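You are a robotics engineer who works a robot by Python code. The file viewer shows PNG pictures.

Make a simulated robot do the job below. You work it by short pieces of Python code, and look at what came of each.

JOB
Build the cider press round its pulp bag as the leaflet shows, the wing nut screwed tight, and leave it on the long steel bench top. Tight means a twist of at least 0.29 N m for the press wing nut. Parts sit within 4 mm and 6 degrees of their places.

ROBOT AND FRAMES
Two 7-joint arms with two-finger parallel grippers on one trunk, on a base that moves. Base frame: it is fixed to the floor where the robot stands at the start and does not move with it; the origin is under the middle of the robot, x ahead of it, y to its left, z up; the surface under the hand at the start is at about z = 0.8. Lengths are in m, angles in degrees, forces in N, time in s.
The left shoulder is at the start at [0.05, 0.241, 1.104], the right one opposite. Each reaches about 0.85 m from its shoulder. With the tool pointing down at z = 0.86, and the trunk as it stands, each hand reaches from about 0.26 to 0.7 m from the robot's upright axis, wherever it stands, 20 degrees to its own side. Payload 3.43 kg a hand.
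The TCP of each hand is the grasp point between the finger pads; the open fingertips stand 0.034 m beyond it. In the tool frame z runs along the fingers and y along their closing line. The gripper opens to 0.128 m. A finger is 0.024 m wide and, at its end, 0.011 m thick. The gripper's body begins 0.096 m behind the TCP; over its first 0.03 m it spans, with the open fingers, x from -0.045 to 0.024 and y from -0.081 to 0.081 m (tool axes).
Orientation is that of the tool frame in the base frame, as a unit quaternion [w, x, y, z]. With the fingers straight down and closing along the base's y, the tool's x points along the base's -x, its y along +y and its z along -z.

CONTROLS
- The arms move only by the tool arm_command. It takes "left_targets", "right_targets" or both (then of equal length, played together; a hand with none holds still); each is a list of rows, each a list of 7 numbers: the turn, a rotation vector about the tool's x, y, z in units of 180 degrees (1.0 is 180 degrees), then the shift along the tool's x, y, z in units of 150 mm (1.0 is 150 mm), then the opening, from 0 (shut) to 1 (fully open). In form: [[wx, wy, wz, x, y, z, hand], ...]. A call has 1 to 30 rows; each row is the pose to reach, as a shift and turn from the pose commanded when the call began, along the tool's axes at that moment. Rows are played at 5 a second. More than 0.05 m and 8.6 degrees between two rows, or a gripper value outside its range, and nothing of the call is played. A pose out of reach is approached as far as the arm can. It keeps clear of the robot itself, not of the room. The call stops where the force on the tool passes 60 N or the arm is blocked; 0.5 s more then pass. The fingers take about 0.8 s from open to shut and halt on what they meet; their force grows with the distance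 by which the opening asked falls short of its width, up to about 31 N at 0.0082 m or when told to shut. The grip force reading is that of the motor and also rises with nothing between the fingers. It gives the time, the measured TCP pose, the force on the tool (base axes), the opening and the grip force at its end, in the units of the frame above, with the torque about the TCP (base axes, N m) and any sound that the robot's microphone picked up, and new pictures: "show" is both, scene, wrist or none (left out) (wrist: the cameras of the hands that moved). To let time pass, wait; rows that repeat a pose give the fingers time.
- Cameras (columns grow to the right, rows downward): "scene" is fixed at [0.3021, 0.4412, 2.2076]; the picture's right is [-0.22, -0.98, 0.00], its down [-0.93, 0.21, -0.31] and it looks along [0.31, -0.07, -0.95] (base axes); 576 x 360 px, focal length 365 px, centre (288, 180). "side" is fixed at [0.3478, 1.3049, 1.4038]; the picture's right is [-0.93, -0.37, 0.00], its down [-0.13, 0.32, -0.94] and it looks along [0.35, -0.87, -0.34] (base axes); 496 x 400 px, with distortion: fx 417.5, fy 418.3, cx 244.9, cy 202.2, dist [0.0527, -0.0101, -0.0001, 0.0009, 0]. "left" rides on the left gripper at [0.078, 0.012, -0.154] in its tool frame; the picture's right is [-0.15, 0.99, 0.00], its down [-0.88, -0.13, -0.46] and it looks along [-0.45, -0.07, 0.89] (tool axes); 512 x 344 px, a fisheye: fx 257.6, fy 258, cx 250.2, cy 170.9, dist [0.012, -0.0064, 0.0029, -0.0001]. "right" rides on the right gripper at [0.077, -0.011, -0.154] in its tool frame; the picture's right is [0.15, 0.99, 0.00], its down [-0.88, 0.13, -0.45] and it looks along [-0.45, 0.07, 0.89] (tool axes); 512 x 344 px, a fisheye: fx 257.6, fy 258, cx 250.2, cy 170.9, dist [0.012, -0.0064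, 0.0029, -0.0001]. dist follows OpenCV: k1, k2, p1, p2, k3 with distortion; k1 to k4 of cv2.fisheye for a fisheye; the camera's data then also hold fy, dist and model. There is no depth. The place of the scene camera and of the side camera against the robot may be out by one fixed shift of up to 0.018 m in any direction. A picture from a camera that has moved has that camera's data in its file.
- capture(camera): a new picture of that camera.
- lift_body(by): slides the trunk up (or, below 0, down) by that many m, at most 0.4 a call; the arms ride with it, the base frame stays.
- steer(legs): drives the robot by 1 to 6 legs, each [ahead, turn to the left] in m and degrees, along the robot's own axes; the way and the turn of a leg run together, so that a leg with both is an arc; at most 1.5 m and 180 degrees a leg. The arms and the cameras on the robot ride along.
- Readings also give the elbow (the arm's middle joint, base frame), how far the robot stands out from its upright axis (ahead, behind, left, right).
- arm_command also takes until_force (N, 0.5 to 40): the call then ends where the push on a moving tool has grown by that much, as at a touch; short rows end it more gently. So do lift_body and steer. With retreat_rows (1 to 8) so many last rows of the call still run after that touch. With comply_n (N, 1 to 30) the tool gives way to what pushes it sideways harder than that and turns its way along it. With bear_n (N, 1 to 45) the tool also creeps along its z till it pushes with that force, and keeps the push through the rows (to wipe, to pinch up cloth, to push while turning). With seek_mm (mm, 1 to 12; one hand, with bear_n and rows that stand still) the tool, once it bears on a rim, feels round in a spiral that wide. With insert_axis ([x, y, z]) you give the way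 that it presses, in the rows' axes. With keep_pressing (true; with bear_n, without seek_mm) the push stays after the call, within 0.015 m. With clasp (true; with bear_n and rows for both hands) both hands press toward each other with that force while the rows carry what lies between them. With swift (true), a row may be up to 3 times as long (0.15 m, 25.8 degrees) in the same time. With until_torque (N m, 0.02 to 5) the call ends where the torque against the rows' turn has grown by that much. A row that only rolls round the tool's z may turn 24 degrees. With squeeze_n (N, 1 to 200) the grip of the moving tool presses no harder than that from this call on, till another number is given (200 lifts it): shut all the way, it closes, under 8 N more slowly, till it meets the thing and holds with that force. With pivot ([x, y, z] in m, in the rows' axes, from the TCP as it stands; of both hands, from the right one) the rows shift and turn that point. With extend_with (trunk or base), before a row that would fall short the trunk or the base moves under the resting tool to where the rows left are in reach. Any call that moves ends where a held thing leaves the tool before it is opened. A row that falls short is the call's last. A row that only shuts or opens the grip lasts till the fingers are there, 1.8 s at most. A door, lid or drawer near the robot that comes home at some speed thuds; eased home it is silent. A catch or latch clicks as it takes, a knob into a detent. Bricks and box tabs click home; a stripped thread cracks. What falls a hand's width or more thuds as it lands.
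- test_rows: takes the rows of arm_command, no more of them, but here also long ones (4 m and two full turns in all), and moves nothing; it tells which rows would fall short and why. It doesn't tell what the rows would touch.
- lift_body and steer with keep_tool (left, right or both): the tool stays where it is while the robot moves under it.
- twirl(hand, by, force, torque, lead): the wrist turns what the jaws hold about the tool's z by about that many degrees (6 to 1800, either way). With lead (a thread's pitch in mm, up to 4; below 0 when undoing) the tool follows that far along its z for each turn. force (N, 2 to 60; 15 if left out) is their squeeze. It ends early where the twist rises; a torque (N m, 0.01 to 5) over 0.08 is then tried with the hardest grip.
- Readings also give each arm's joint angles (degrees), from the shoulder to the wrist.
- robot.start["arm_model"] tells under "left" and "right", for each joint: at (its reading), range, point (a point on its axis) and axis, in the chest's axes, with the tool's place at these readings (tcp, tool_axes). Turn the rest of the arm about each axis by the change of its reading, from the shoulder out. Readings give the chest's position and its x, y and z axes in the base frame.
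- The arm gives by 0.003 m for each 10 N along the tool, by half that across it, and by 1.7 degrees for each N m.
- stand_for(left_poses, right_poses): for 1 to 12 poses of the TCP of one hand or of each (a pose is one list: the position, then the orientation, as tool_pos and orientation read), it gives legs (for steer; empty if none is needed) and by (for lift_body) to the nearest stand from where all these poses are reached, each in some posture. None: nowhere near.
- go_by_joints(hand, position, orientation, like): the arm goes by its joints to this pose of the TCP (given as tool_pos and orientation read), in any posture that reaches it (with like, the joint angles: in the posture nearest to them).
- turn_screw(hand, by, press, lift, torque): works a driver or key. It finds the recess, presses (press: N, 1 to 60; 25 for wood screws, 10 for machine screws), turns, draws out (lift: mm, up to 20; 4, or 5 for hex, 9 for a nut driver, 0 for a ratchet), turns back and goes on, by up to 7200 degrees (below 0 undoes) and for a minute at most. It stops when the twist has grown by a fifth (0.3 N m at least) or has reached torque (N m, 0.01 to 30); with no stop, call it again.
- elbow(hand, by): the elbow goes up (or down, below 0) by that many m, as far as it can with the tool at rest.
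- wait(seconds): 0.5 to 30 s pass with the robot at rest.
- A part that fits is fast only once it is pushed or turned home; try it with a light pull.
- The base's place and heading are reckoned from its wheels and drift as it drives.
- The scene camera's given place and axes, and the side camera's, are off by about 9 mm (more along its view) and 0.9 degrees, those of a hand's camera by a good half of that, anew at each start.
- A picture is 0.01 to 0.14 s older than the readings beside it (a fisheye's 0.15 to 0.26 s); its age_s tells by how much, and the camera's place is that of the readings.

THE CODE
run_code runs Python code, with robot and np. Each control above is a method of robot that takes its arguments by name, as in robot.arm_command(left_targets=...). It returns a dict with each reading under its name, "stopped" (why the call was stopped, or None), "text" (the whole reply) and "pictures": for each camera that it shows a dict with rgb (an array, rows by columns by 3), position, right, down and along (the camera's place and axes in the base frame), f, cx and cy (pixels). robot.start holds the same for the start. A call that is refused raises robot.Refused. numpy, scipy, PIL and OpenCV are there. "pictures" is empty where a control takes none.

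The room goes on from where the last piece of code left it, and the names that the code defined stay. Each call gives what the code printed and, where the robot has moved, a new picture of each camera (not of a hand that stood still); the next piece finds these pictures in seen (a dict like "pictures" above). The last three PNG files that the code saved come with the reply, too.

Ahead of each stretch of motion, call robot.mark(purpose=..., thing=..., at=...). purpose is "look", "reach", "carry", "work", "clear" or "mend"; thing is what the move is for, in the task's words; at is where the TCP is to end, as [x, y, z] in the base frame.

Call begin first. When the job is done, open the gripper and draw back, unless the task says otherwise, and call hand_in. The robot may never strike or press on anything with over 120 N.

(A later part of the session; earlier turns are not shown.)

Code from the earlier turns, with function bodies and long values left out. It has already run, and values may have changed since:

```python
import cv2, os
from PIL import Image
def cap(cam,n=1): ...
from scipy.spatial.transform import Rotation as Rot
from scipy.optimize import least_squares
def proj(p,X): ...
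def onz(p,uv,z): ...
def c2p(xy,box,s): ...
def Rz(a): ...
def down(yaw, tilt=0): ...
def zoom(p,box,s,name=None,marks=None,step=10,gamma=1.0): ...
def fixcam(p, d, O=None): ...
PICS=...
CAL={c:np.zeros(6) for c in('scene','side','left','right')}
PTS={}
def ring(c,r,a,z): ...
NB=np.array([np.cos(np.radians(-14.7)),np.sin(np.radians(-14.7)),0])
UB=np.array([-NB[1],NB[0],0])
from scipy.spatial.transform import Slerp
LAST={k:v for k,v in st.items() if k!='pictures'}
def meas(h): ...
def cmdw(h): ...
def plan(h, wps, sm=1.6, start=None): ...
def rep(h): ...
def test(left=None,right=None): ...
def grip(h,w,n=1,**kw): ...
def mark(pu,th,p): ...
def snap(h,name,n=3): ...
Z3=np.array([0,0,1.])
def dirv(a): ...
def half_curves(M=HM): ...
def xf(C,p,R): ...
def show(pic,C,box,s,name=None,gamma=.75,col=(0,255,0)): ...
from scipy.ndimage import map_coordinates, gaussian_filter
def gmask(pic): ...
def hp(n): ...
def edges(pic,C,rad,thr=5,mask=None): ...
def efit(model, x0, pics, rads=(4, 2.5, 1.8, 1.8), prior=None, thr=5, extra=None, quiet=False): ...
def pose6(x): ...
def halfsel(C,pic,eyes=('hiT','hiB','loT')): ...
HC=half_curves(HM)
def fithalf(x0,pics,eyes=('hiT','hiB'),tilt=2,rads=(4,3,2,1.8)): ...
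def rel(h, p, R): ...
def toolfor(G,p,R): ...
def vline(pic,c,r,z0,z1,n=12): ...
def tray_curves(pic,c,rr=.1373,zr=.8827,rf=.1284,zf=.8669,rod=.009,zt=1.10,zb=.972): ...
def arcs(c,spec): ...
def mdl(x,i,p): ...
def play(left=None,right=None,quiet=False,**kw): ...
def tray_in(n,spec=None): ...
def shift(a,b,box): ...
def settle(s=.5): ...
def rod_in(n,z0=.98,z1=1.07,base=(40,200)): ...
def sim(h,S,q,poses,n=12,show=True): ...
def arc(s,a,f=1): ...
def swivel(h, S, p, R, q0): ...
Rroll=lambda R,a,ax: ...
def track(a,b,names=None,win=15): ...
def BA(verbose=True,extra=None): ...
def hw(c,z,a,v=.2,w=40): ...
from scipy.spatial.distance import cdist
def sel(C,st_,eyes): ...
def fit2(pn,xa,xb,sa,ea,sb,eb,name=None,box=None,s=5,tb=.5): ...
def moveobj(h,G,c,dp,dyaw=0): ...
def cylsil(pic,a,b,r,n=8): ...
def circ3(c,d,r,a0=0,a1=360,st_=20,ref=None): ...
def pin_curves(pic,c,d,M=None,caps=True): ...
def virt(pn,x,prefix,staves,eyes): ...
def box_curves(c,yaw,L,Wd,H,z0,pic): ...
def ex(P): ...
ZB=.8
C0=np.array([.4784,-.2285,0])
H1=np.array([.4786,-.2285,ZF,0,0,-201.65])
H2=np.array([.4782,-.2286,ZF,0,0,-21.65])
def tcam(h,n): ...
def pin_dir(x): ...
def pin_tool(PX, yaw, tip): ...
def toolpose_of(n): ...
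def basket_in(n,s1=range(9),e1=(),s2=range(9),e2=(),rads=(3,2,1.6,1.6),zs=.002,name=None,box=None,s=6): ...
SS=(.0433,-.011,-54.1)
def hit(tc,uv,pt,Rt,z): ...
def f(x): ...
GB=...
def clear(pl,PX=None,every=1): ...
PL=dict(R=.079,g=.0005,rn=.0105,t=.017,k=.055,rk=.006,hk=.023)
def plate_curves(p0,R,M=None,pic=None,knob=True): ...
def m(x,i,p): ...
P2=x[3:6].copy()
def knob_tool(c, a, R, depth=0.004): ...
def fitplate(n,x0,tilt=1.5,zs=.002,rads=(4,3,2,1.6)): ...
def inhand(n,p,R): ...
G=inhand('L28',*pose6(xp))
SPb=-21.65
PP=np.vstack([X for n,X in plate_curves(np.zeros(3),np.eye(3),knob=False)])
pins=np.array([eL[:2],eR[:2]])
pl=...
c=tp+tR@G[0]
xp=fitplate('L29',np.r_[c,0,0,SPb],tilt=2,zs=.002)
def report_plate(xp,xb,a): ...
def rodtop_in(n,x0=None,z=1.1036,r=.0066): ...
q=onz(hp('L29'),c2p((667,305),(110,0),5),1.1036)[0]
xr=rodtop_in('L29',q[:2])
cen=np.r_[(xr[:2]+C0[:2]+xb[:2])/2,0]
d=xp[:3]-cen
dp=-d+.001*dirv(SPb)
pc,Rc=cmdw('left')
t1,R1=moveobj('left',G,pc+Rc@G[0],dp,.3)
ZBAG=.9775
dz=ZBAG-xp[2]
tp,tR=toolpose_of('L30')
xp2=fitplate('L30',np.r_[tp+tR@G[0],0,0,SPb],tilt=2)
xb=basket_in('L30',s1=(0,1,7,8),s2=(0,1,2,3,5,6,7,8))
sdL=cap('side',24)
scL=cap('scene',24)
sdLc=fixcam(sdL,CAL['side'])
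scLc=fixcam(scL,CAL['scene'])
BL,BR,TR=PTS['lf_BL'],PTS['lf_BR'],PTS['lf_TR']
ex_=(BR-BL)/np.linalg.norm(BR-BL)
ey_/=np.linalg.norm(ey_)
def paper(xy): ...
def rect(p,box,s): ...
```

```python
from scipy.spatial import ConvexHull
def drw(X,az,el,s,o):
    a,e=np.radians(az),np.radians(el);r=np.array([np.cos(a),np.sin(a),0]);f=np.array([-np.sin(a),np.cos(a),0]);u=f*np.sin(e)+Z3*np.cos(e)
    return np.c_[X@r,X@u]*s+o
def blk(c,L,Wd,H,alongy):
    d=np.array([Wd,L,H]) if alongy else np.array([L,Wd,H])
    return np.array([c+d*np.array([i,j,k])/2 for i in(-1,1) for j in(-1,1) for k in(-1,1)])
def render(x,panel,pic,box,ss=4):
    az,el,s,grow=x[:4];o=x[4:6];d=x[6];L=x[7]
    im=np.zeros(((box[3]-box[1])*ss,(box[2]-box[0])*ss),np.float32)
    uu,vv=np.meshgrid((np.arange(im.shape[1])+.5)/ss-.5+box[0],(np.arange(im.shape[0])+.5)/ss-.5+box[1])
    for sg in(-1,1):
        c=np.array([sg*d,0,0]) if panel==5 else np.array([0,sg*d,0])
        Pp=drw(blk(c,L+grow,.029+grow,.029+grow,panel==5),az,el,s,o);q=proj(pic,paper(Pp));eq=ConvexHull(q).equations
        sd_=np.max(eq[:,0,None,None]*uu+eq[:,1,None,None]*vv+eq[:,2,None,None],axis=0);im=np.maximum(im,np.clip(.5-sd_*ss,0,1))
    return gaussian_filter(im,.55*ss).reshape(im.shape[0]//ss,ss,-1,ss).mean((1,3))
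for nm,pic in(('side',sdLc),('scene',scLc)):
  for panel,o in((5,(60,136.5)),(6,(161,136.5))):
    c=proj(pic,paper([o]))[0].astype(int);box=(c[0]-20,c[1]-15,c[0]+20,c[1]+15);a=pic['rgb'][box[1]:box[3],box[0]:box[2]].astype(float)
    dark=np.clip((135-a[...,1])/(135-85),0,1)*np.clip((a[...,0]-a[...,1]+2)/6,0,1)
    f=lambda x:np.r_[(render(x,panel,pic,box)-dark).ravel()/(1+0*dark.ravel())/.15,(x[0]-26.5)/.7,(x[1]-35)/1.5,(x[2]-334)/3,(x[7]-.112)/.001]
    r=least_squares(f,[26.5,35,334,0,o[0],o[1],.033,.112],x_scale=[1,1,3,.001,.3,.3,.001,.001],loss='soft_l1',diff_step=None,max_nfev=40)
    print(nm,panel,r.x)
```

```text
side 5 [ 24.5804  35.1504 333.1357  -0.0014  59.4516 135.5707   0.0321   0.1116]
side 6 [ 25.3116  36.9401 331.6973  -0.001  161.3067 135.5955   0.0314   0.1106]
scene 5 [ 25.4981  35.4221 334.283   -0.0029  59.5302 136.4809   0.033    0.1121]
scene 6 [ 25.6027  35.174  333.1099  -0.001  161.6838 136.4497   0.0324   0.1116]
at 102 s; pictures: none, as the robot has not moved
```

```python
DB=.0323
pc,Rc=cmdw('left')
mark('clear','half plate',pc+Z3*.08)
play(left=[(pc-Z3*.001,Rc,.03/.128)],quiet=True)
snap('left','L31')
xp2=fitplate('L31',np.r_[xp2[:3],0,0,xp2[5]],tilt=1);xb=basket_in('L31',s1=(0,1,7,8),s2=(0,1,2,3,5,6,7,8));dP1=report_plate(xp2,xb,SPb);ZPL=dP1[2];yP1=xp2[5]-xb[3]
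RP2=down(P2[2],-12);gP2=knob_tool(np.r_[P2[:2],ZB],P2[2],RP2)
pc,Rc=cmdw('left');sl=Slerp([0,1],Rot.from_matrix([Rc,RP2]))
pl=plan('left',[(pc+[.012,-.004,.06],None,None,.14),((.64,-.08,1.10),sl(.25).as_matrix(),.04,.22),((.74,.22,.95),sl(.85).as_matrix(),None,.22),(gP2+[-.003,-.012,.045],RP2,None,.18),(gP2,RP2,None,.08)])
SHC=np.array([.737,.419,0])
def shelf_gap(pl):
    m=9
    for p,R,g in pl:
        X=p+GB@R.T;du=np.maximum((SHC-X)@UB,0);dv=np.maximum((SHC-X)@NB,0);dz=np.maximum(1.163-X[:,2],0);m=min(m,np.sqrt(du**2+dv**2+dz**2).min())
    return m
print('shelf gap',shelf_gap(pl));test(left=pl)
q=sim('left',SS+(1.2132,),np.array(LAST['left_joint angles']),[w[:2] for w in pl[3::4]]+[(gP2,RP2)],n=4)
```

```text
info  ["left joints allow a turn about the tool's z of: [230.0, -110.0]", 'stops so far: 1']
edges [85] rms 0.46 x [  0.4818  -0.2289   0.981    0.0959   0.2357 -21.1008] sig [0.0001 0.0001 0.0003 0.3175 0.4491 0.0896]
edges [199] rms 0.63 x [ 0.0036  0.001  -0.0001  0.8069] sig [0.0001 0.0001 0.0001 0.0403]
plate-basket: out 0.4 side -1.4 z 0.9812 yaw -0.3 tilt [0.1 0.2]
shelf gap 0.03087826488077252
24 rows: every row is in reach
  q [-51. 138.  47.  78. 133. -92.  52.] err 0.0000 margin 5 elbow [0.542 0.046 1.353]
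  q [ -39.  116.   39.   86.  116. -102.   24.] err 0.0000 margin 13 elbow [0.55  0.165 1.318]
  q [ -24.   87.   33.   91.   85. -112.  -13.] err 0.0001 margin 3 elbow [0.526 0.262 1.199]
  q [ -39.   69.   54.   81.   61. -107.  -61.] err 0.0001 margin 2 elbow [0.477 0.304 1.132]
  q [-42.  69.  56.  55.  58. -91. -93.] err 0.0002 margin 12 elbow [0.475 0.308 1.134]
  q [-33.  70.  43.  44.  61. -81. -99.] err 0.0001 margin 26 elbow [0.486 0.295 1.128]
  q [-33.  70.  43.  43.  61. -81. -99.] err 0.0000 margin 33 elbow [0.486 0.294 1.128]
at 103 s; pictures: scene, left, side
```

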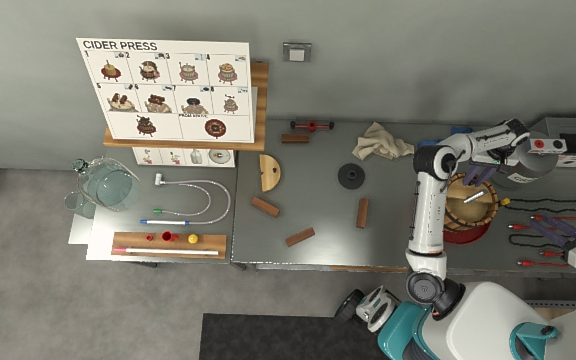

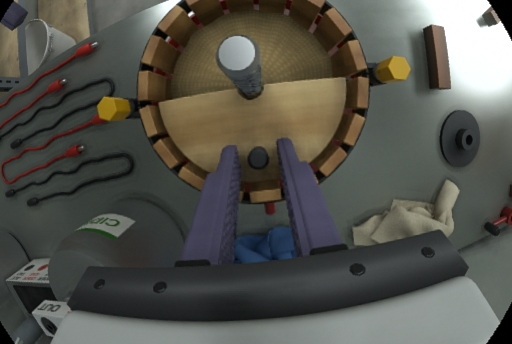

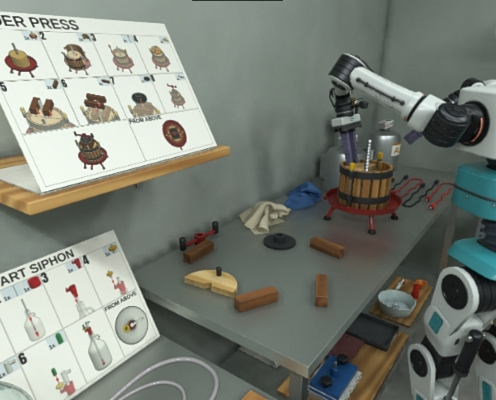

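```python
mark('reach','half plate',gP2);play(left=pl)
snap('left','L32')
xp=fitplate('L32',np.r_[P2[:2],ZB,0,0,P2[2]],tilt=.2)
pk,Rk=inhand('L32',xp[:3]+PL['k']*dirv(xp[5])+Z3*(PL['t']+.012),np.eye(3));print('knob in tool',pk)
show(hp('L32'),plate_curves(*pose6(xp)),(130,40,390,230),4,'a.png');
```

```text
info  ["left joints allow a turn about the tool's z of: [70.0, -290.0]", 'stops so far: 1']
left t 108.2 p [0.7864 0.3808 0.8555] err mm [-0.9 -0.4 -1.1] deg [-0.1  0.1  0.2] F [0.1, 0.0, 0.8] T [-0.02, 0.02, -0.01] w 0.0398 gf 0.1 
   q [-29.1, 69.5, 40.2, 42.5, 59.3, -80.9, -99.7] elbow [0.4838 0.2927 1.1307]
edges [86] rms 0.39 x [  0.7948   0.441    0.8014   0.0344   0.0079 -97.054 ] sig [0.0001 0.0001 0.0003 0.1866 0.1669 0.0895]
knob in tool [-0.0011  0.0005  0.0268]
at 108 s; pictures: scene, left, side, a.png
```

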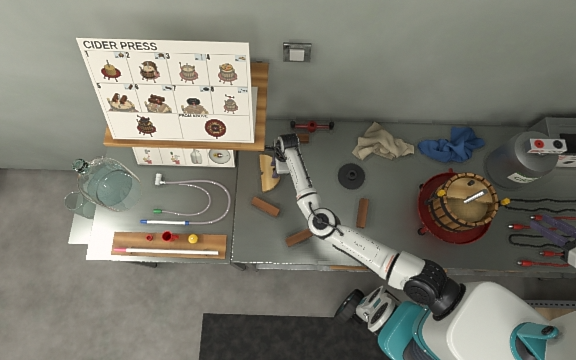

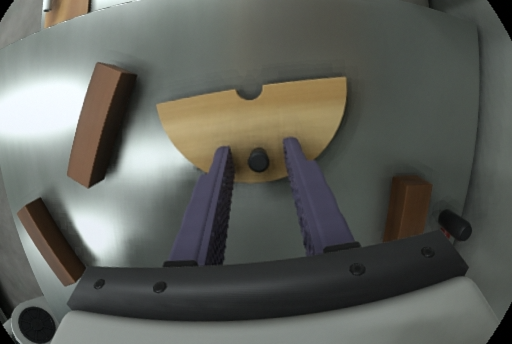

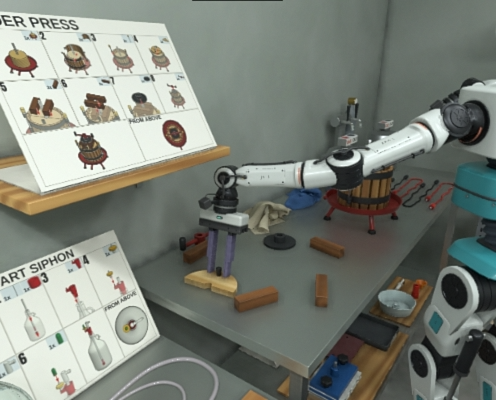

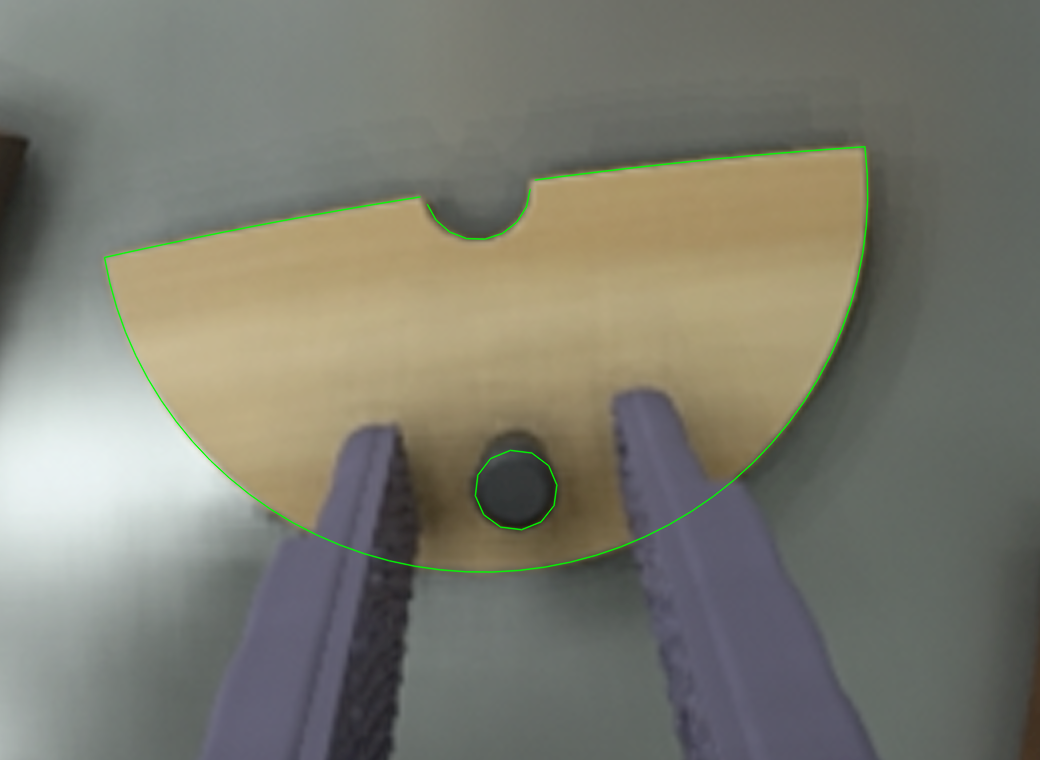

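```python
mark('reach','half plate',gP2);grip('left',0);snap('left','L33')
xp=fitplate('L33',xp,tilt=.2);G=inhand('L33',*pose6(xp))
aN=SPb-180+.5
pl=plan('left',[hw(xp[:2]+[-.004,-.03],.855,xp[5],.14),hw((.70,.22),.97,-118),hw((.555,.0),1.065,-155),hw((.462,-.12),1.072,-186),hw(C0+.04*dirv(aN),1.06,aN),hw(C0+.007*dirv(aN),1.022,aN,.08)])
for p,R,g in pl:
    c=p+R@G[0];X=PP@(R@G[1]).T+c;print('z %.3f rod %.3f pins %.3f sh %.2f'%(c[2],np.linalg.norm(X[:,:2]-C0[:2],axis=1).min(),cdist(X[:,:2],pins).min(),np.linalg.norm(p-.236*R[:,2]-[.268,.089,1.213])),end=' | ')
print('shelf',shelf_gap(pl));r=test(left=pl+[(pl[-1][0]-Z3*.04,pl[-1][1],0)]);
```

```text
info  ['left_mean force: [0.13, -0.07, 0.15]', 'right_mean force: [0.05, -0.23, -0.07]', "left joints allow a turn about the tool's z of: [70.0, -290.0]", 'stops so far: 1']
left t 108.9 p [0.7856 0.3805 0.8553] err mm [-1.7 -0.7 -1.3] deg [-0.1  0.1  0.2] F [0.8, 0.5, 0.2] T [0.01, 0.02, 0.01] w 0.0148 gf 30.9 
   q [-29.0, 69.6, 40.1, 42.6, 59.3, -81.0, -99.5] elbow [0.4838 0.2927 1.1307]
edges [82] rms 0.36 x [  0.7944   0.4406   0.8003   0.0586  -0.0573 -97.0415] sig [0.0001 0.0001 0.0003 0.1871 0.1728 0.0893]
z 0.809 rod 0.658 pins 0.552 sh 0.58 | z 0.830 rod 0.646 pins 0.541 sh 0.57 | z 0.854 rod 0.629 pins 0.524 sh 0.55 | z 0.873 rod 0.600 pins 0.494 sh 0.53 | z 0.892 rod 0.566 pins 0.460 sh 0.49 | z 0.911 rod 0.532 pins 0.426 sh 0.46 | z 0.930 rod 0.497 pins 0.392 sh 0.44 | z 0.948 rod 0.463 pins 0.357 sh 0.41 | z 0.966 rod 0.428 pins 0.322 sh 0.39 | z 0.982 rod 0.392 pins 0.286 sh 0.36 | z 0.995 rod 0.355 pins 0.249 sh 0.34 | z 1.009 rod 0.318 pins 0.212 sh 0.31 | z 1.023 rod 0.280 pins 0.174 sh 0.30 | z 1.037 rod 0.242 pins 0.136 sh 0.28 | z 1.050 rod 0.204 pins 0.098 sh 0.27 | z 1.062 rod 0.166 pins 0.061 sh 0.27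 | z 1.067 rod 0.130 pins 0.025 sh 0.26 | z 1.068 rod 0.095 pins 0.006 sh 0.26 | z 1.070 rod 0.061 pins 0.030 sh 0.26 | z 1.070 rod 0.035 pins 0.054 sh 0.26 | z 1.066 rod 0.040 pins 0.055 sh 0.28 | z 1.059 rod 0.039 pins 0.046 sh 0.30 | z 1.048 rod 0.032 pins 0.041 sh 0.31 | z 1.036 rod 0.023 pins 0.034 sh 0.31 | z 1.026 rod 0.015 pins 0.030 sh 0.31 | z 1.022 rod 0.013 pins 0.029 sh 0.31 | shelf 0.033082113463350146
27 rows: left hand would fall short: row 13, 14, 15, 16, 17 (row 13: joint 1, 6 at its end (1 is at the shoulder); short by 0.031 m and 4.0 degrees; another posture of the arm reaches the last pose; with extend_with the robot looks for a place from which the rows are in reach)
at 109 s; pictures: scene, left, side
```

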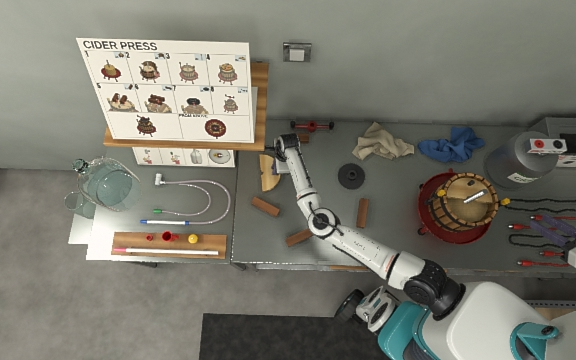

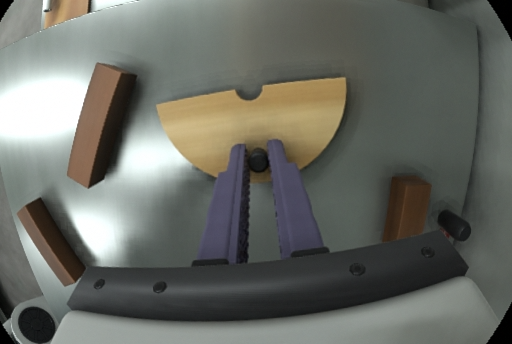

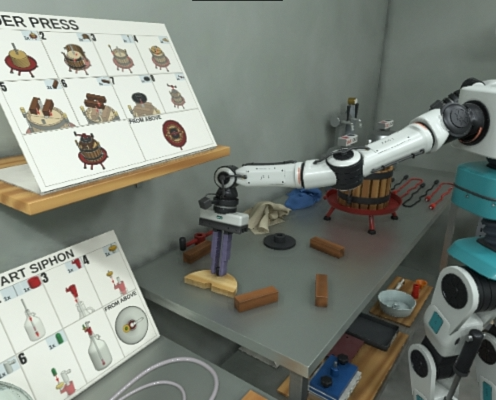

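```python
pl=plan('left',[hw(xp[:2]+[-.002,-.03],.855,xp[5],.14),hw((.81,.22),.91,-112),hw((.76,.03),.98,-132),hw((.61,-.07),1.062,-160),hw((.47,-.128),1.072,-188),hw(C0+.04*dirv(aN),1.06,aN),hw(C0+.007*dirv(aN),1.022,aN,.08)])
for p,R,g in pl:
    c=p+R@G[0];X=PP@(R@G[1]).T+c;print('z %.3f rod %.3f pins %.3f sh %.2f'%(c[2],np.linalg.norm(X[:,:2]-C0[:2],axis=1).min(),cdist(X[:,:2],pins).min(),np.linalg.norm(p-.236*R[:,2]-[.268,.089,1.213])),end=' | ')
print('shelf',shelf_gap(pl));r=test(left=pl+[(pl[-1][0]-Z3*.04,pl[-1][1],0)]);
q=sim('left',SS+(1.2132,),np.array(LAST['left_joint angles']),[w[:2] for w in pl[2::3]],n=4)
```

```text
z 0.809 rod 0.658 pins 0.552 sh 0.58 | z 0.830 rod 0.647 pins 0.541 sh 0.57 | z 0.852 rod 0.631 pins 0.525 sh 0.56 | z 0.866 rod 0.603 pins 0.498 sh 0.54 | z 0.877 rod 0.571 pins 0.466 sh 0.53 | z 0.888 rod 0.540 pins 0.436 sh 0.52 | z 0.899 rod 0.509 pins 0.406 sh 0.51 | z 0.911 rod 0.479 pins 0.377 sh 0.50 | z 0.924 rod 0.445 pins 0.345 sh 0.49 | z 0.937 rod 0.411 pins 0.312 sh 0.47 | z 0.951 rod 0.377 pins 0.279 sh 0.46 | z 0.964 rod 0.343 pins 0.248 sh 0.45 | z 0.978 rod 0.310 pins 0.217 sh 0.44 | z 0.993 rod 0.277 pins 0.185 sh 0.42 | z 1.009 rod 0.243 pins 0.150 sh 0.40 | z 1.025 rod 0.208 pins 0.115 sh 0.38 | z 1.041 rod 0.173 pins 0.079 sh 0.36 | z 1.056 rod 0.138 pins 0.043 sh 0.34 | z 1.064 rod 0.104 pins 0.005 sh 0.32 | z 1.067 rod 0.071 pins 0.033 sh 0.30 | z 1.069 rod 0.043 pins 0.009 sh 0.28 | z 1.070 rod 0.022 pins 0.041 sh 0.27 | z 1.066 rod 0.036 pins 0.050 sh 0.28 | z 1.059 rod 0.038 pins 0.045 sh 0.30 | z 1.048 rod 0.032 pins 0.040 sh 0.31 | z 1.036 rod 0.022 pins 0.034 sh 0.31 | z 1.026 rod 0.015 pins 0.030 sh 0.31 | z 1.022 rod 0.013 pins 0.029 sh 0.31 | shelf 0.0329817710509488
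29 rows: every row is in reach
  q [-38.  69.  55.  56.  56. -92. -94.] err 0.0000 margin 23 elbow [0.478 0.303 1.131]
  q [-35.  73.  49.  72.  61. -98. -84.] err 0.0000 margin 17 elbow [0.491 0.294 1.143]
  q [-33.  83.  40.  82.  72. -99. -75.] err 0.0000 margin 15 elbow [0.518 0.272 1.184]
  q [-34.  96.  36.  92.  84. -96. -68.] err 0.0000 margin 16 elbow [0.539 0.238 1.242]
  q [-31. 103.  38. 106.  92. -98. -64.] err 0.0000 margin 17 elbow [0.543 0.218 1.277]
  q [-27. 112.  44. 120. 104. -98. -62.] err 0.0000 margin 16 elbow [0.539 0.196 1.322]
  q [-26. 123.  53. 133. 115. -90. -63.] err 0.0000 margin 11 elbow [0.525 0.162 1.372]
  q [-35. 140.  60. 129. 116. -79. -70.] err 0.0000 margin 7 elbow [0.507 0.075 1.411]
  q [-41. 140.  57. 127. 109. -76. -73.] err 0.0000 margin 7 elbow [0.52  0.061 1.392]
at 109 s; pictures: scene, side
```

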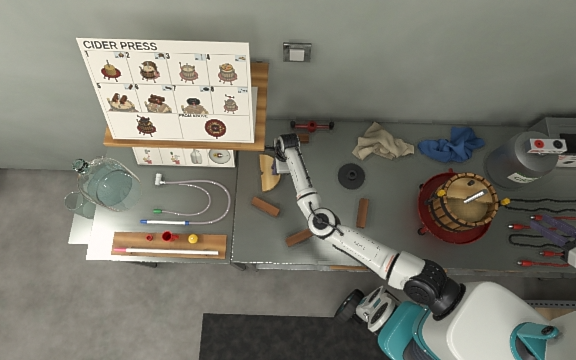

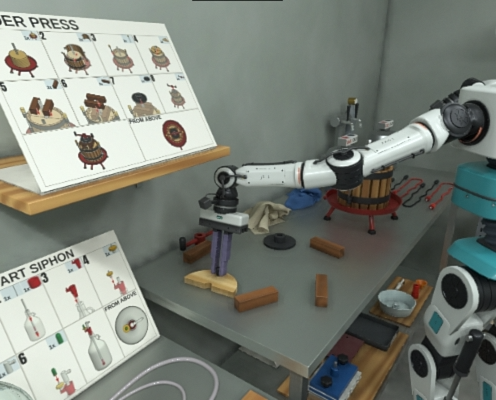

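```python
import inspect
rep('left');rep('right')
for p,R,g in pl:
    c=p+R@G[0];Rp=R@G[1];print(p.round(3),'plate',c.round(3),'yaw %.0f'%np.degrees(np.arctan2(Rp[1,0],Rp[0,0])),g)
print([k for k in PICS][-12:])
```

```text
left t 108.9 p [0.7856 0.3805 0.8553] err mm [-1.7 -0.7 -1.3] deg [-0.1  0.1  0.2] F [0.8, 0.5, 0.2] T [0.01, 0.02, 0.01] w 0.0148 gf 30.9 
   q [-29.0, 69.6, 40.1, 42.6, 59.3, -81.0, -99.5] elbow [0.4838 0.2927 1.1307]
right t 108.9 p [ 0.3344 -0.37    1.1059] err mm [-0.6  0.   0.9] deg [ 0.  -0.   0.1] F [0.1, -0.6, 0.2] T [-0.03, 0.0, 0.0] w 0.0355 gf 0.0 
   q [101.6, 37.7, -93.6, 114.1, -90.2, 45.4, -165.7] elbow [-0.1118 -0.4997  1.2691]
[0.787 0.377 0.864] plate [0.794 0.436 0.809] yaw -97 0.0
[0.786 0.365 0.886] plate [0.793 0.424 0.83 ] yaw -97 0.0
[0.785 0.347 0.907] plate [0.793 0.406 0.852] yaw -98 0.0
[0.786 0.315 0.921] plate [0.796 0.374 0.866] yaw -100 0.0
[0.786 0.278 0.932] plate [0.799 0.336 0.877] yaw -103 0.0
[0.787 0.24  0.943] plate [0.803 0.297 0.888] yaw -106 0.0
[0.787 0.202 0.955] plate [0.807 0.258 0.899] yaw -109 0.0
[0.785 0.165 0.966] plate [0.807 0.22  0.911] yaw -112 0.0
[0.775 0.13  0.979] plate [0.801 0.184 0.924] yaw -116 0.0
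[0.762 0.096 0.993] plate [0.791 0.147 0.937] yaw -120 0.0
[0.749 0.061 1.006] plate [0.781 0.111 0.951] yaw -124 0.0
[0.736 0.027 1.02 ] plate [0.772 0.074 0.964] yaw -127 0.0
[ 0.72  -0.005  1.033] plate [0.759 0.039 0.978] yaw -132 0.0
[ 0.694 -0.026  1.049] plate [0.737 0.015 0.993] yaw -136 0.0
[ 0.661 -0.041  1.065] plate [ 0.708 -0.005  1.009] yaw -142 0.0
[ 0.629 -0.056  1.081] plate [ 0.679 -0.024  1.025] yaw -147 0.0
[ 0.596 -0.071  1.097] plate [ 0.649 -0.044  1.041] yaw -153 0.0
[ 0.563 -0.085  1.112] plate [ 0.618 -0.064  1.056] yaw -159 0.0
[ 0.527 -0.096  1.119] plate [ 0.584 -0.081  1.064] yaw -165 0.0
[ 0.488 -0.104  1.122] plate [ 0.547 -0.097  1.067] yaw -173 0.0
[ 0.45  -0.112  1.125] plate [ 0.509 -0.112  1.069] yaw 180 0.0
[ 0.417 -0.126  1.126] plate [ 0.476 -0.134  1.07 ] yaw 172 0.0
[ 0.399 -0.156  1.122] plate [ 0.456 -0.171  1.066] yaw 165 0.0
[ 0.391 -0.186  1.114] plate [ 0.446 -0.206  1.059] yaw 160 0.0
[ 0.395 -0.196  1.104] plate [ 0.451 -0.218  1.048] yaw 159 0.0
[ 0.405 -0.2    1.092] plate [ 0.46  -0.222  1.036] yaw 159 0.0
[ 0.413 -0.203  1.081] plate [ 0.469 -0.225  1.026] yaw 159 0.0
[ 0.417 -0.205  1.078] plate [ 0.472 -0.226  1.022] yaw 159 0.0
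['R25', 'L26', 'R26', 'L27', 'R27', 'L28', 'L29', 'R29', 'L30', 'L31', 'L32', 'L33']
at 109 s; pictures: none, as the robot has not moved
```

```python
pl=plan('left',[hw(xp[:2]+[-.002,-.03],.855,xp[5],.14),hw((.81,.22),.91,-112),hw((.76,.03),.98,-132),hw((.61,-.065),1.062,-160),hw((.46,-.122),1.072,-188),hw(C0[:2]+.04*dirv(aN)[:2],1.06,aN,.16),hw(C0[:2]+.007*dirv(aN)[:2],1.022,aN,.08)])
m=9
for p,R,g in pl:
    c=p+R@G[0];Rp=R@G[1];X=c+np.c_[np.zeros(21),np.linspace(-.079,.079,21),np.zeros(21)]@Rp.T
    print(c.round(3),'%.3f'%np.linalg.norm(X[:,:2]-C0[:2],axis=1).min(),end=' | ')
r=test(left=pl)
```

```text
[0.794 0.436 0.809] 0.715 | [0.793 0.424 0.83 ] 0.704 | [0.793 0.407 0.851] 0.688 | [0.796 0.375 0.865] 0.662 | [0.799 0.337 0.876] 0.632 | [0.803 0.299 0.887] 0.602 | [0.806 0.26  0.898] 0.573 | [0.807 0.222 0.91 ] 0.544 | [0.801 0.186 0.923] 0.514 | [0.792 0.15  0.936] 0.484 | [0.782 0.113 0.95 ] 0.453 | [0.773 0.077 0.963] 0.421 | [0.761 0.042 0.977] 0.390 | [0.739 0.017 0.992] 0.358 | [ 0.71  -0.001  1.008] 0.323 | [ 0.681 -0.02   1.024] 0.284 | [ 0.651 -0.039  1.04 ] 0.241 | [ 0.621 -0.058  1.055] 0.198 | [ 0.587 -0.074  1.063] 0.152 | [ 0.55  -0.088  1.066] 0.104 | [ 0.513 -0.102  1.069] 0.060 | [ 0.477 -0.118  1.071] 0.033 | [ 0.456 -0.145  1.069] 0.038 | [ 0.448 -0.18   1.064] 0.042 | [ 0.445 -0.208  1.058] 0.039 | [ 0.451 -0.218  1.048] 0.029 | [ 0.46  -0.222  1.036] 0.019 | [ 0.469 -0.225  1.026] 0.010 | [ 0.472 -0.226  1.022] 0.007 | 29 rows: every row is in reach
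at 109 s; pictures: scene, side
```

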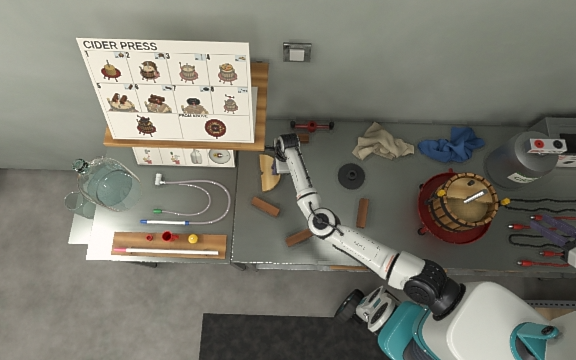

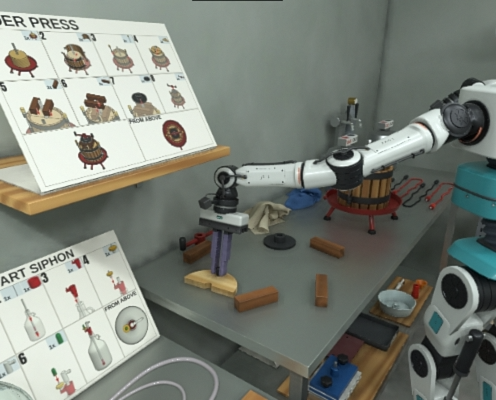

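```python
mark('carry','half plate',pl[-1][0])
r=play(left=pl);settle();rep('left')
snap('left','L34');snap('right','R34')
pc,Rc=meas('left');c=pc+Rc@G[0];print(c)
x0=np.r_[c,0,0,aN]
xq=fitplate('L34',x0,tilt=2.5)
show(hp('L34'),plate_curves(*pose6(xq)),(100,60,420,344),3,'a.png')
zoom(hp('R34'),(0,0,512,344),2,'b.png');
```

```text
info  ["left joints allow a turn about the tool's z of: [100.0, -250.0]", 'stops so far: 1']
left t 115.0 p [ 0.4189 -0.2076  1.0782] err mm [ 2.3 -3.1  0.7] deg [-0.1  0.3  0.2] F [0.1, -0.8, -1.6] T [0.03, 0.04, 0.03] w 0.0148 gf 31.1 
   q [-43.4, 139.7, 57.4, 125.7, 107.5, -75.3, -72.9] elbow [0.5224 0.0595 1.3902]
left t 115.5 p [ 0.4188 -0.2075  1.0786] err mm [ 2.2 -3.   1.1] deg [-0.1  0.3  0.2] F [-0.6, 0.4, -1.1] T [-0.01, 0.01, 0.0] w 0.0148 gf 31.3 
   q [-43.3, 139.8, 57.5, 125.7, 107.5, -75.3, -72.9] elbow [0.5209 0.0573 1.3906]
[ 0.4739 -0.2289  1.0228]
edges [85] rms 0.5 x [   0.4731   -0.2275    1.0228   -0.2081    0.2568 -200.7712] sig [0.0001 0.0001 0.0004 0.3328 0.4845 0.0975]
at 116 s; pictures: scene, left, side, a.png, b.png
```

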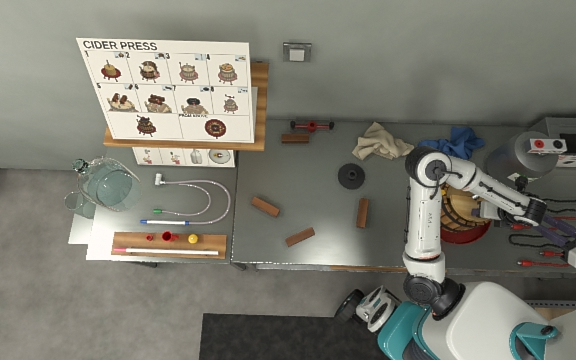

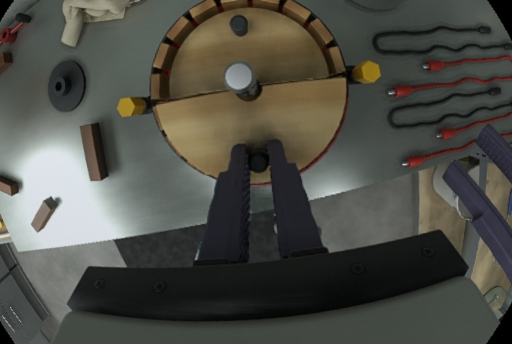

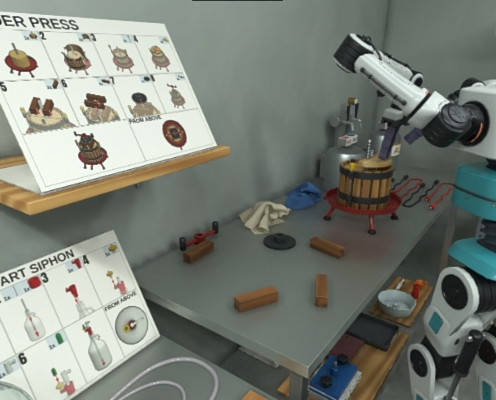

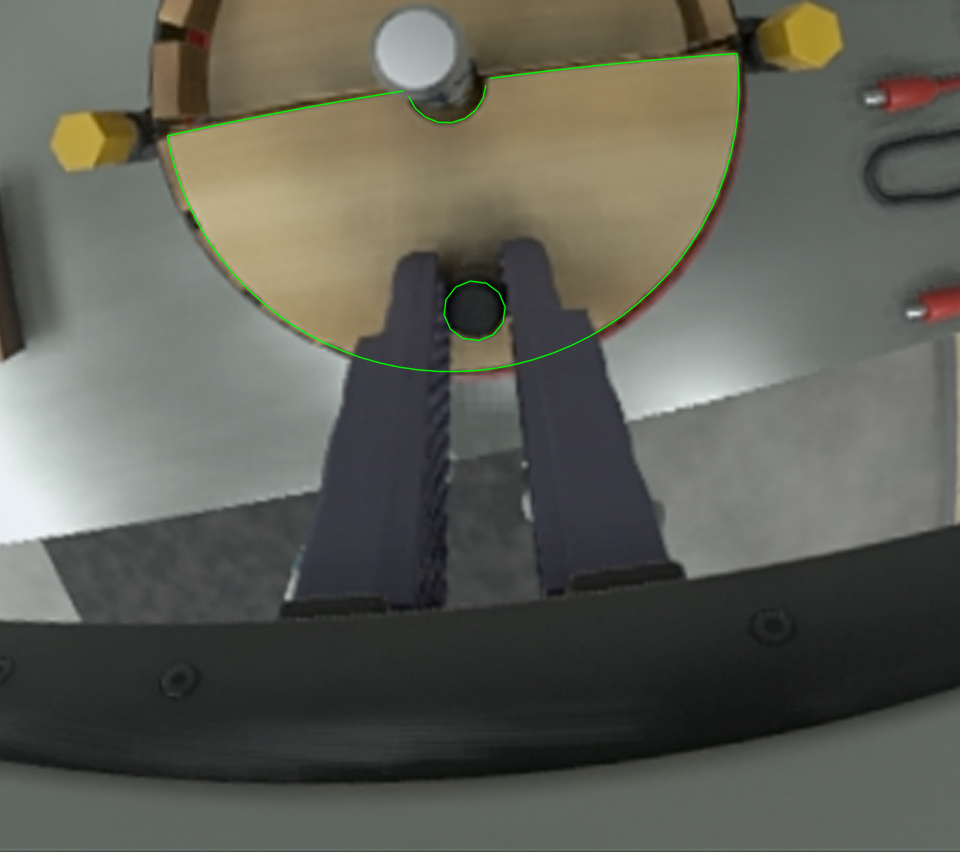

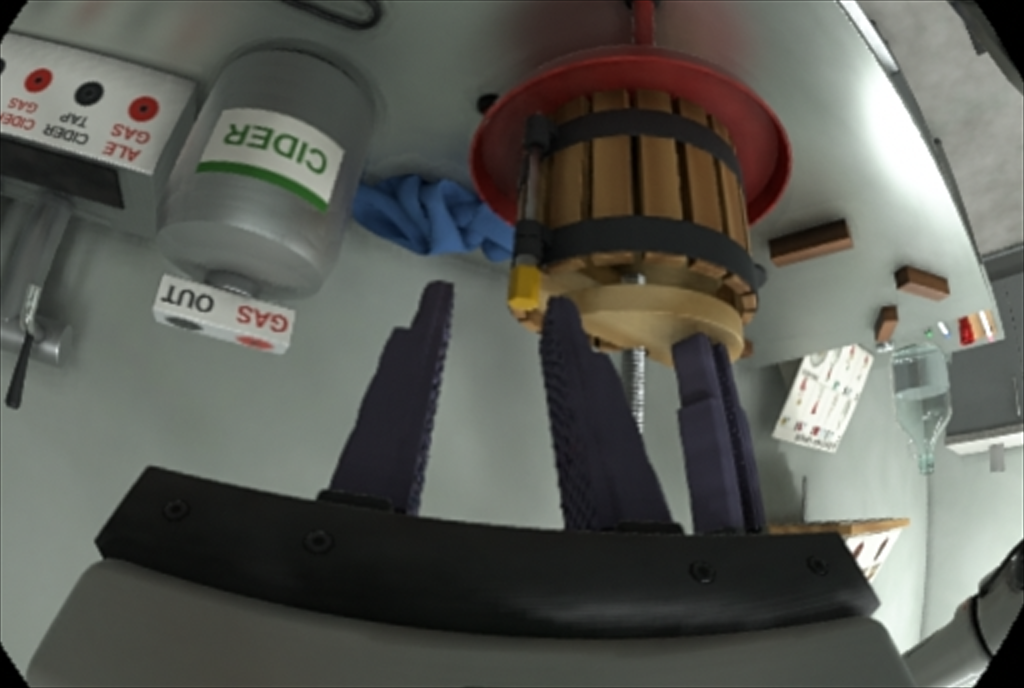

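```python
print(H1,H2)
far1=dirv(H1[5])@dirv(SPb)>0
print(far1, [n for n,_ in HC])
xr=rodtop_in('L34')
d=xq[:2]-xr[:2];print('plate-rodtop out %.1f side %.1f'%(1e3*d@dirv(aN)[:2],1e3*d@dirv(aN+90)[:2]))
xb=basket_in('L34',range(9) if far1 else (),(),() if far1 else range(9),(),name='a.png',box=(110,0,400,130),s=4)
report_plate(xq,xb,aN);print(PL)
```

```text
[   0.4786   -0.2285    0.8705    0.        0.     -201.65  ] [  0.4782  -0.2286   0.8705   0.       0.     -21.65  ]
False ['s0_0', 's0_1', 's0_2', 's0_3', 's1_0', 's1_1', 's1_2', 's1_3', 's2_0', 's2_1', 's2_2', 's2_3', 's3_0', 's3_1', 's3_2', 's3_3', 's4_0', 's4_1', 's4_2', 's4_3', 's5_0', 's5_1', 's5_2', 's5_3', 's6_0', 's6_1', 's6_2', 's6_3', 's7_0', 's7_1', 's7_2', 's7_3', 's8_0', 's8_1', 's8_2', 's8_3', 'hiTo', 'hiTh', 'hiBo', 'hiBh', 'loTo', 'loTh', 'loBo', 'loBh']
edges [24] rms 0.23 x [ 0.4773 -0.2268  0.0071] sig [0.0001 0.0001 0.0001]
plate-rodtop out 3.7 side 2.2
edges [129] rms 0.64 x [-0.0004  0.0025 -0.0004  0.6954] sig [0.0001 0.0001 0.0002 0.0636]
plate-basket: out 4.0 side 3.2 z 1.0232 yaw -0.3 tilt [-0.2  0.3]
{'R': np.float64(0.07779730199368708), 'g': np.float64(0.00013150789658492287), 'rn': np.float64(0.01023108458483498), 't': np.float64(0.016850422808314114), 'k': np.float64(0.05520771265495545), 'rk': np.float64(0.007373687656045882), 'hk': np.float64(0.02328497722817565)}
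at 116 s; pictures: a.png
```

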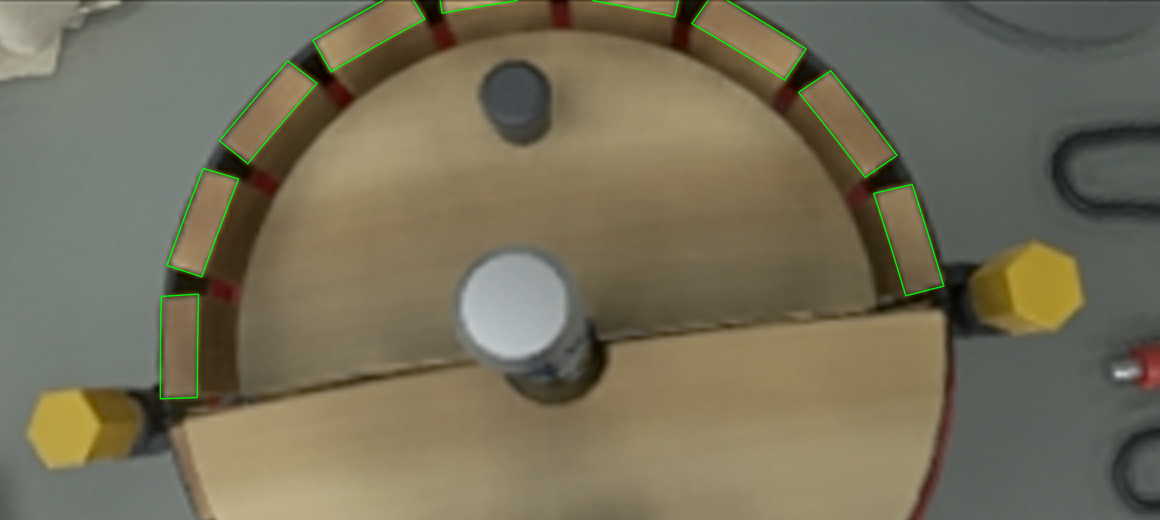

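```python
pm0,Rm0=meas('left');cq=xq[:3].copy()
dp=-.0022*dirv(aN)-.0023*dirv(aN+90)
p1,R1=moveobj('left',G,cq,dp+[0,0,-.008],.2)
p2=p1+[0,0,-.012]
mark('carry','half plate',p2+[0,0,-.022])
r=play(left=plan('left',[(p1,R1,None,.04),(p2,R1,None,.04)]),until_force=3);settle();rep('left')
pm,Rm=meas('left');dd=pm+Rm@G[0]-(pm0+Rm0@G[0]);print('moved out %.1f side %.1f z %.1f'%(1e3*dd@dirv(aN),1e3*dd@dirv(aN+90),1e3*dd[2]))
snap('left','L35')
xq=fitplate('L35',np.r_[cq+dd,xq[3:]],tilt=2.5)
xr=rodtop_in('L35')
d=xq[:2]-xr[:2];print('plate-rodtop out %.1f side %.1f'%(1e3*d@dirv(aN)[:2],1e3*d@dirv(aN+90)[:2]))
xb=basket_in('L35',(),(),range(9),());report_plate(xq,xb,aN)
zoom(hp('L35'),(100,0,410,200),4,'a.png');
```

```text
info  ["left joints allow a turn about the tool's z of: [100.0, -240.0]", 'stops so far: 1']
left t 117.0 p [ 0.4198 -0.2052  1.0569] err mm [ 0.4 -1.8 -0.6] deg [-0.   0.2  0. ] F [0.2, -0.4, -0.9] T [0.01, 0.01, -0.01] w 0.0148 gf 30.9 
   q [-46.0, 139.1, 56.2, 127.2, 103.6, -73.7, -71.2] elbow [0.5295 0.054  1.3803]
left t 117.5 p [ 0.4199 -0.2052  1.057 ] err mm [ 0.5 -1.8 -0.5] deg [-0.   0.2  0. ] F [0.1, 0.0, -0.5] T [-0.01, 0.07, 0.01] w 0.0148 gf 31.4 
   q [-46.0, 139.1, 56.2, 127.1, 103.6, -73.7, -71.3] elbow [0.5292 0.055  1.3786]
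moved out -0.3 side -2.7 z -21.5
edges [86] rms 0.51 x [   0.4754   -0.2258    1.002    -0.0938    0.7221 -200.6777] sig [0.0001 0.0001 0.0003 0.3074 0.4527 0.0973]
edges [24] rms 0.21 x [ 0.4766 -0.2277  0.0071] sig [0.0001 0.0001 0.    ]
plate-rodtop out 1.8 side -1.3
edges [116] rms 0.6 x [-0.0011  0.0016 -0.      0.6317] sig [0.0001 0.0001 0.0002 0.058 ]
plate-basket: out 2.2 side -0.3 z 1.0020 yaw -0.2 tilt [-0.1  0.7]
at 117 s; pictures: scene, left, side, a.png
```

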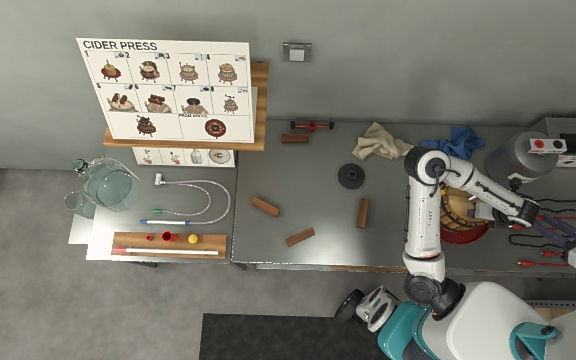

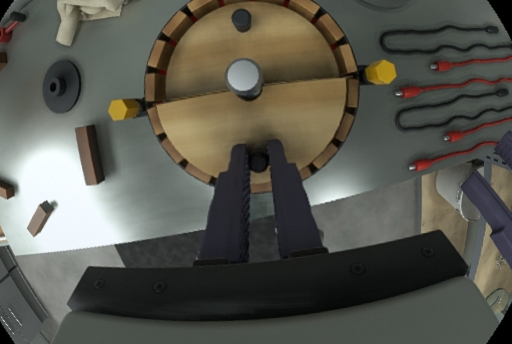

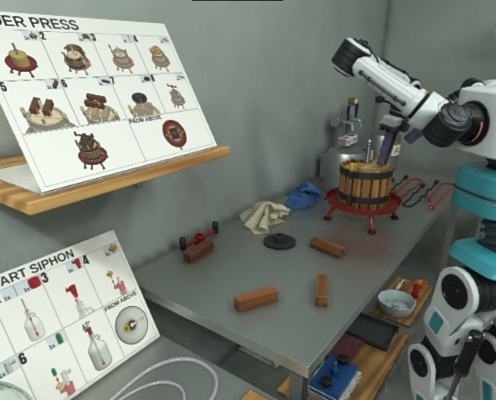

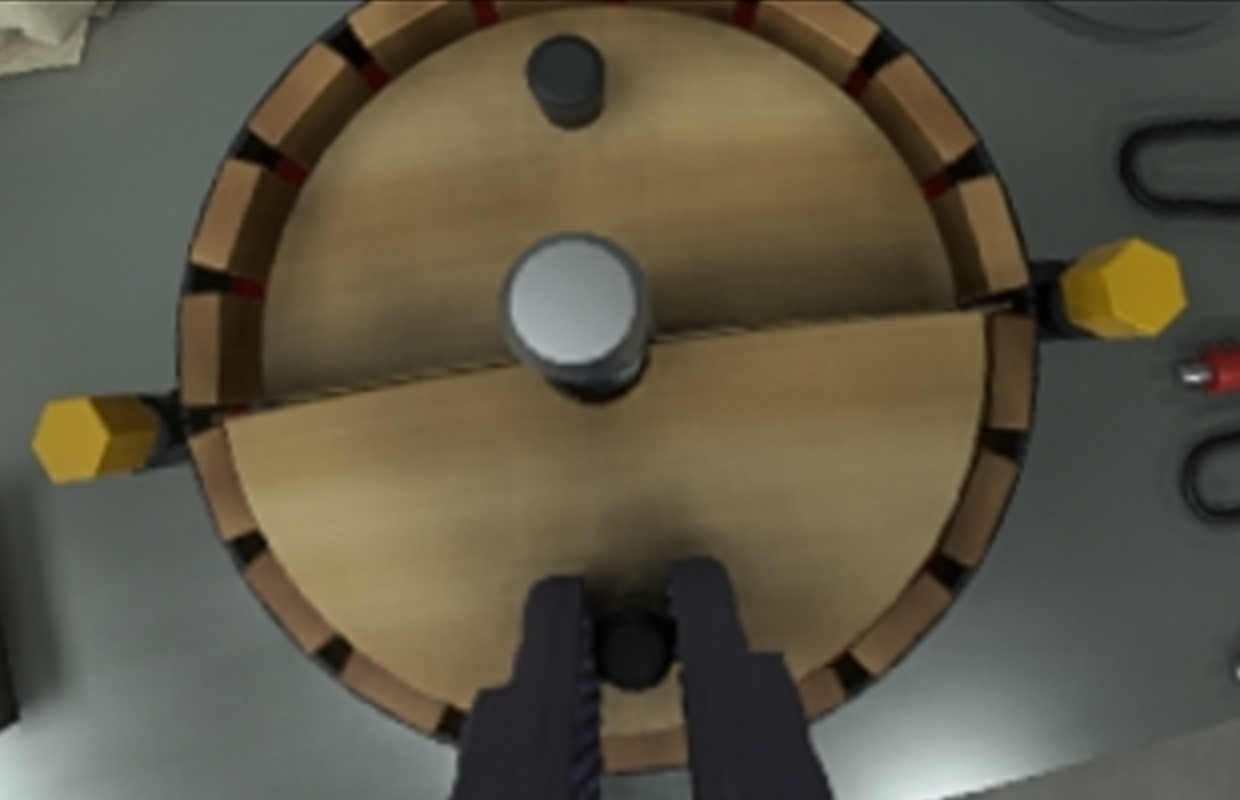

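```python
pm0,Rm0=meas('left');cq=xq[:3].copy()
dp=-.0007*dirv(aN)+.0007*dirv(aN+90)
p1,R1=moveobj('left',G,cq,dp+[0,0,-.012],.1)
p2=p1+[0,0,-.015]
r=play(left=plan('left',[(p1,R1,None,.03),(p2,R1,None,.02)]),until_force=3);settle();rep('left')
pm,Rm=meas('left');dd=pm+Rm@G[0]-(pm0+Rm0@G[0]);print('moved out %.1f side %.1f z %.1f'%(1e3*dd@dirv(aN),1e3*dd@dirv(aN+90),1e3*dd[2]))
snap('left','L36')
xq=fitplate('L36',np.r_[cq+dd,xq[3:]],tilt=2.5)
xb=basket_in('L36',range(9),(),range(9),());report_plate(xq,xb,aN)
zoom(hp('L36'),(100,0,410,200),4,'a.png');
```

```text
STOP stopped in row 7 (left hand): the force on the tool changed by as much as was asked; the commanded pose now lies on the row's line, as far along as the tool got ["left joints allow a turn about the tool's z of: [100.0, -240.0]", 'stops so far: 1']
left t 119.5 p [ 0.421  -0.2063  1.0349] err mm [ 1.3 -1.9  0. ] deg [-0.3  0.1 -0.1] F [0.7, 0.1, -0.1] T [-0.03, -0.04, -0.01] w 0.0145 gf 30.6 
   q [-48.3, 140.1, 54.2, 127.9, 100.0, -70.9, -69.1] elbow [0.5321 0.0461 1.3724]
left t 120.0 p [ 0.421  -0.2063  1.0349] err mm [ 1.3 -1.9  0. ] deg [-0.3  0.1 -0.1] F [0.0, 1.3, 0.5] T [0.0, -0.05, 0.04] w 0.0145 gf 31.2 
   q [-48.3, 140.1, 54.2, 127.9, 100.0, -70.9, -69.1] elbow [0.5321 0.0461 1.3724]
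moved out -1.6 side 0.8 z -21.9
edges [86] rms 0.59 x [   0.4766   -0.2266    0.9806   -0.2794    1.7246 -199.9365] sig [0.0001 0.0001 0.0003 0.3005 0.4221 0.0991]
edges [252] rms 0.7 x [-0.0009  0.0015  0.      0.8259] sig [0.     0.0001 0.0001 0.037 ]
plate-basket: out 1.0 side -0.1 z 0.9806 yaw 0.4 tilt [-0.3  1.7]
at 120 s; pictures: scene, left, side, a.png
```

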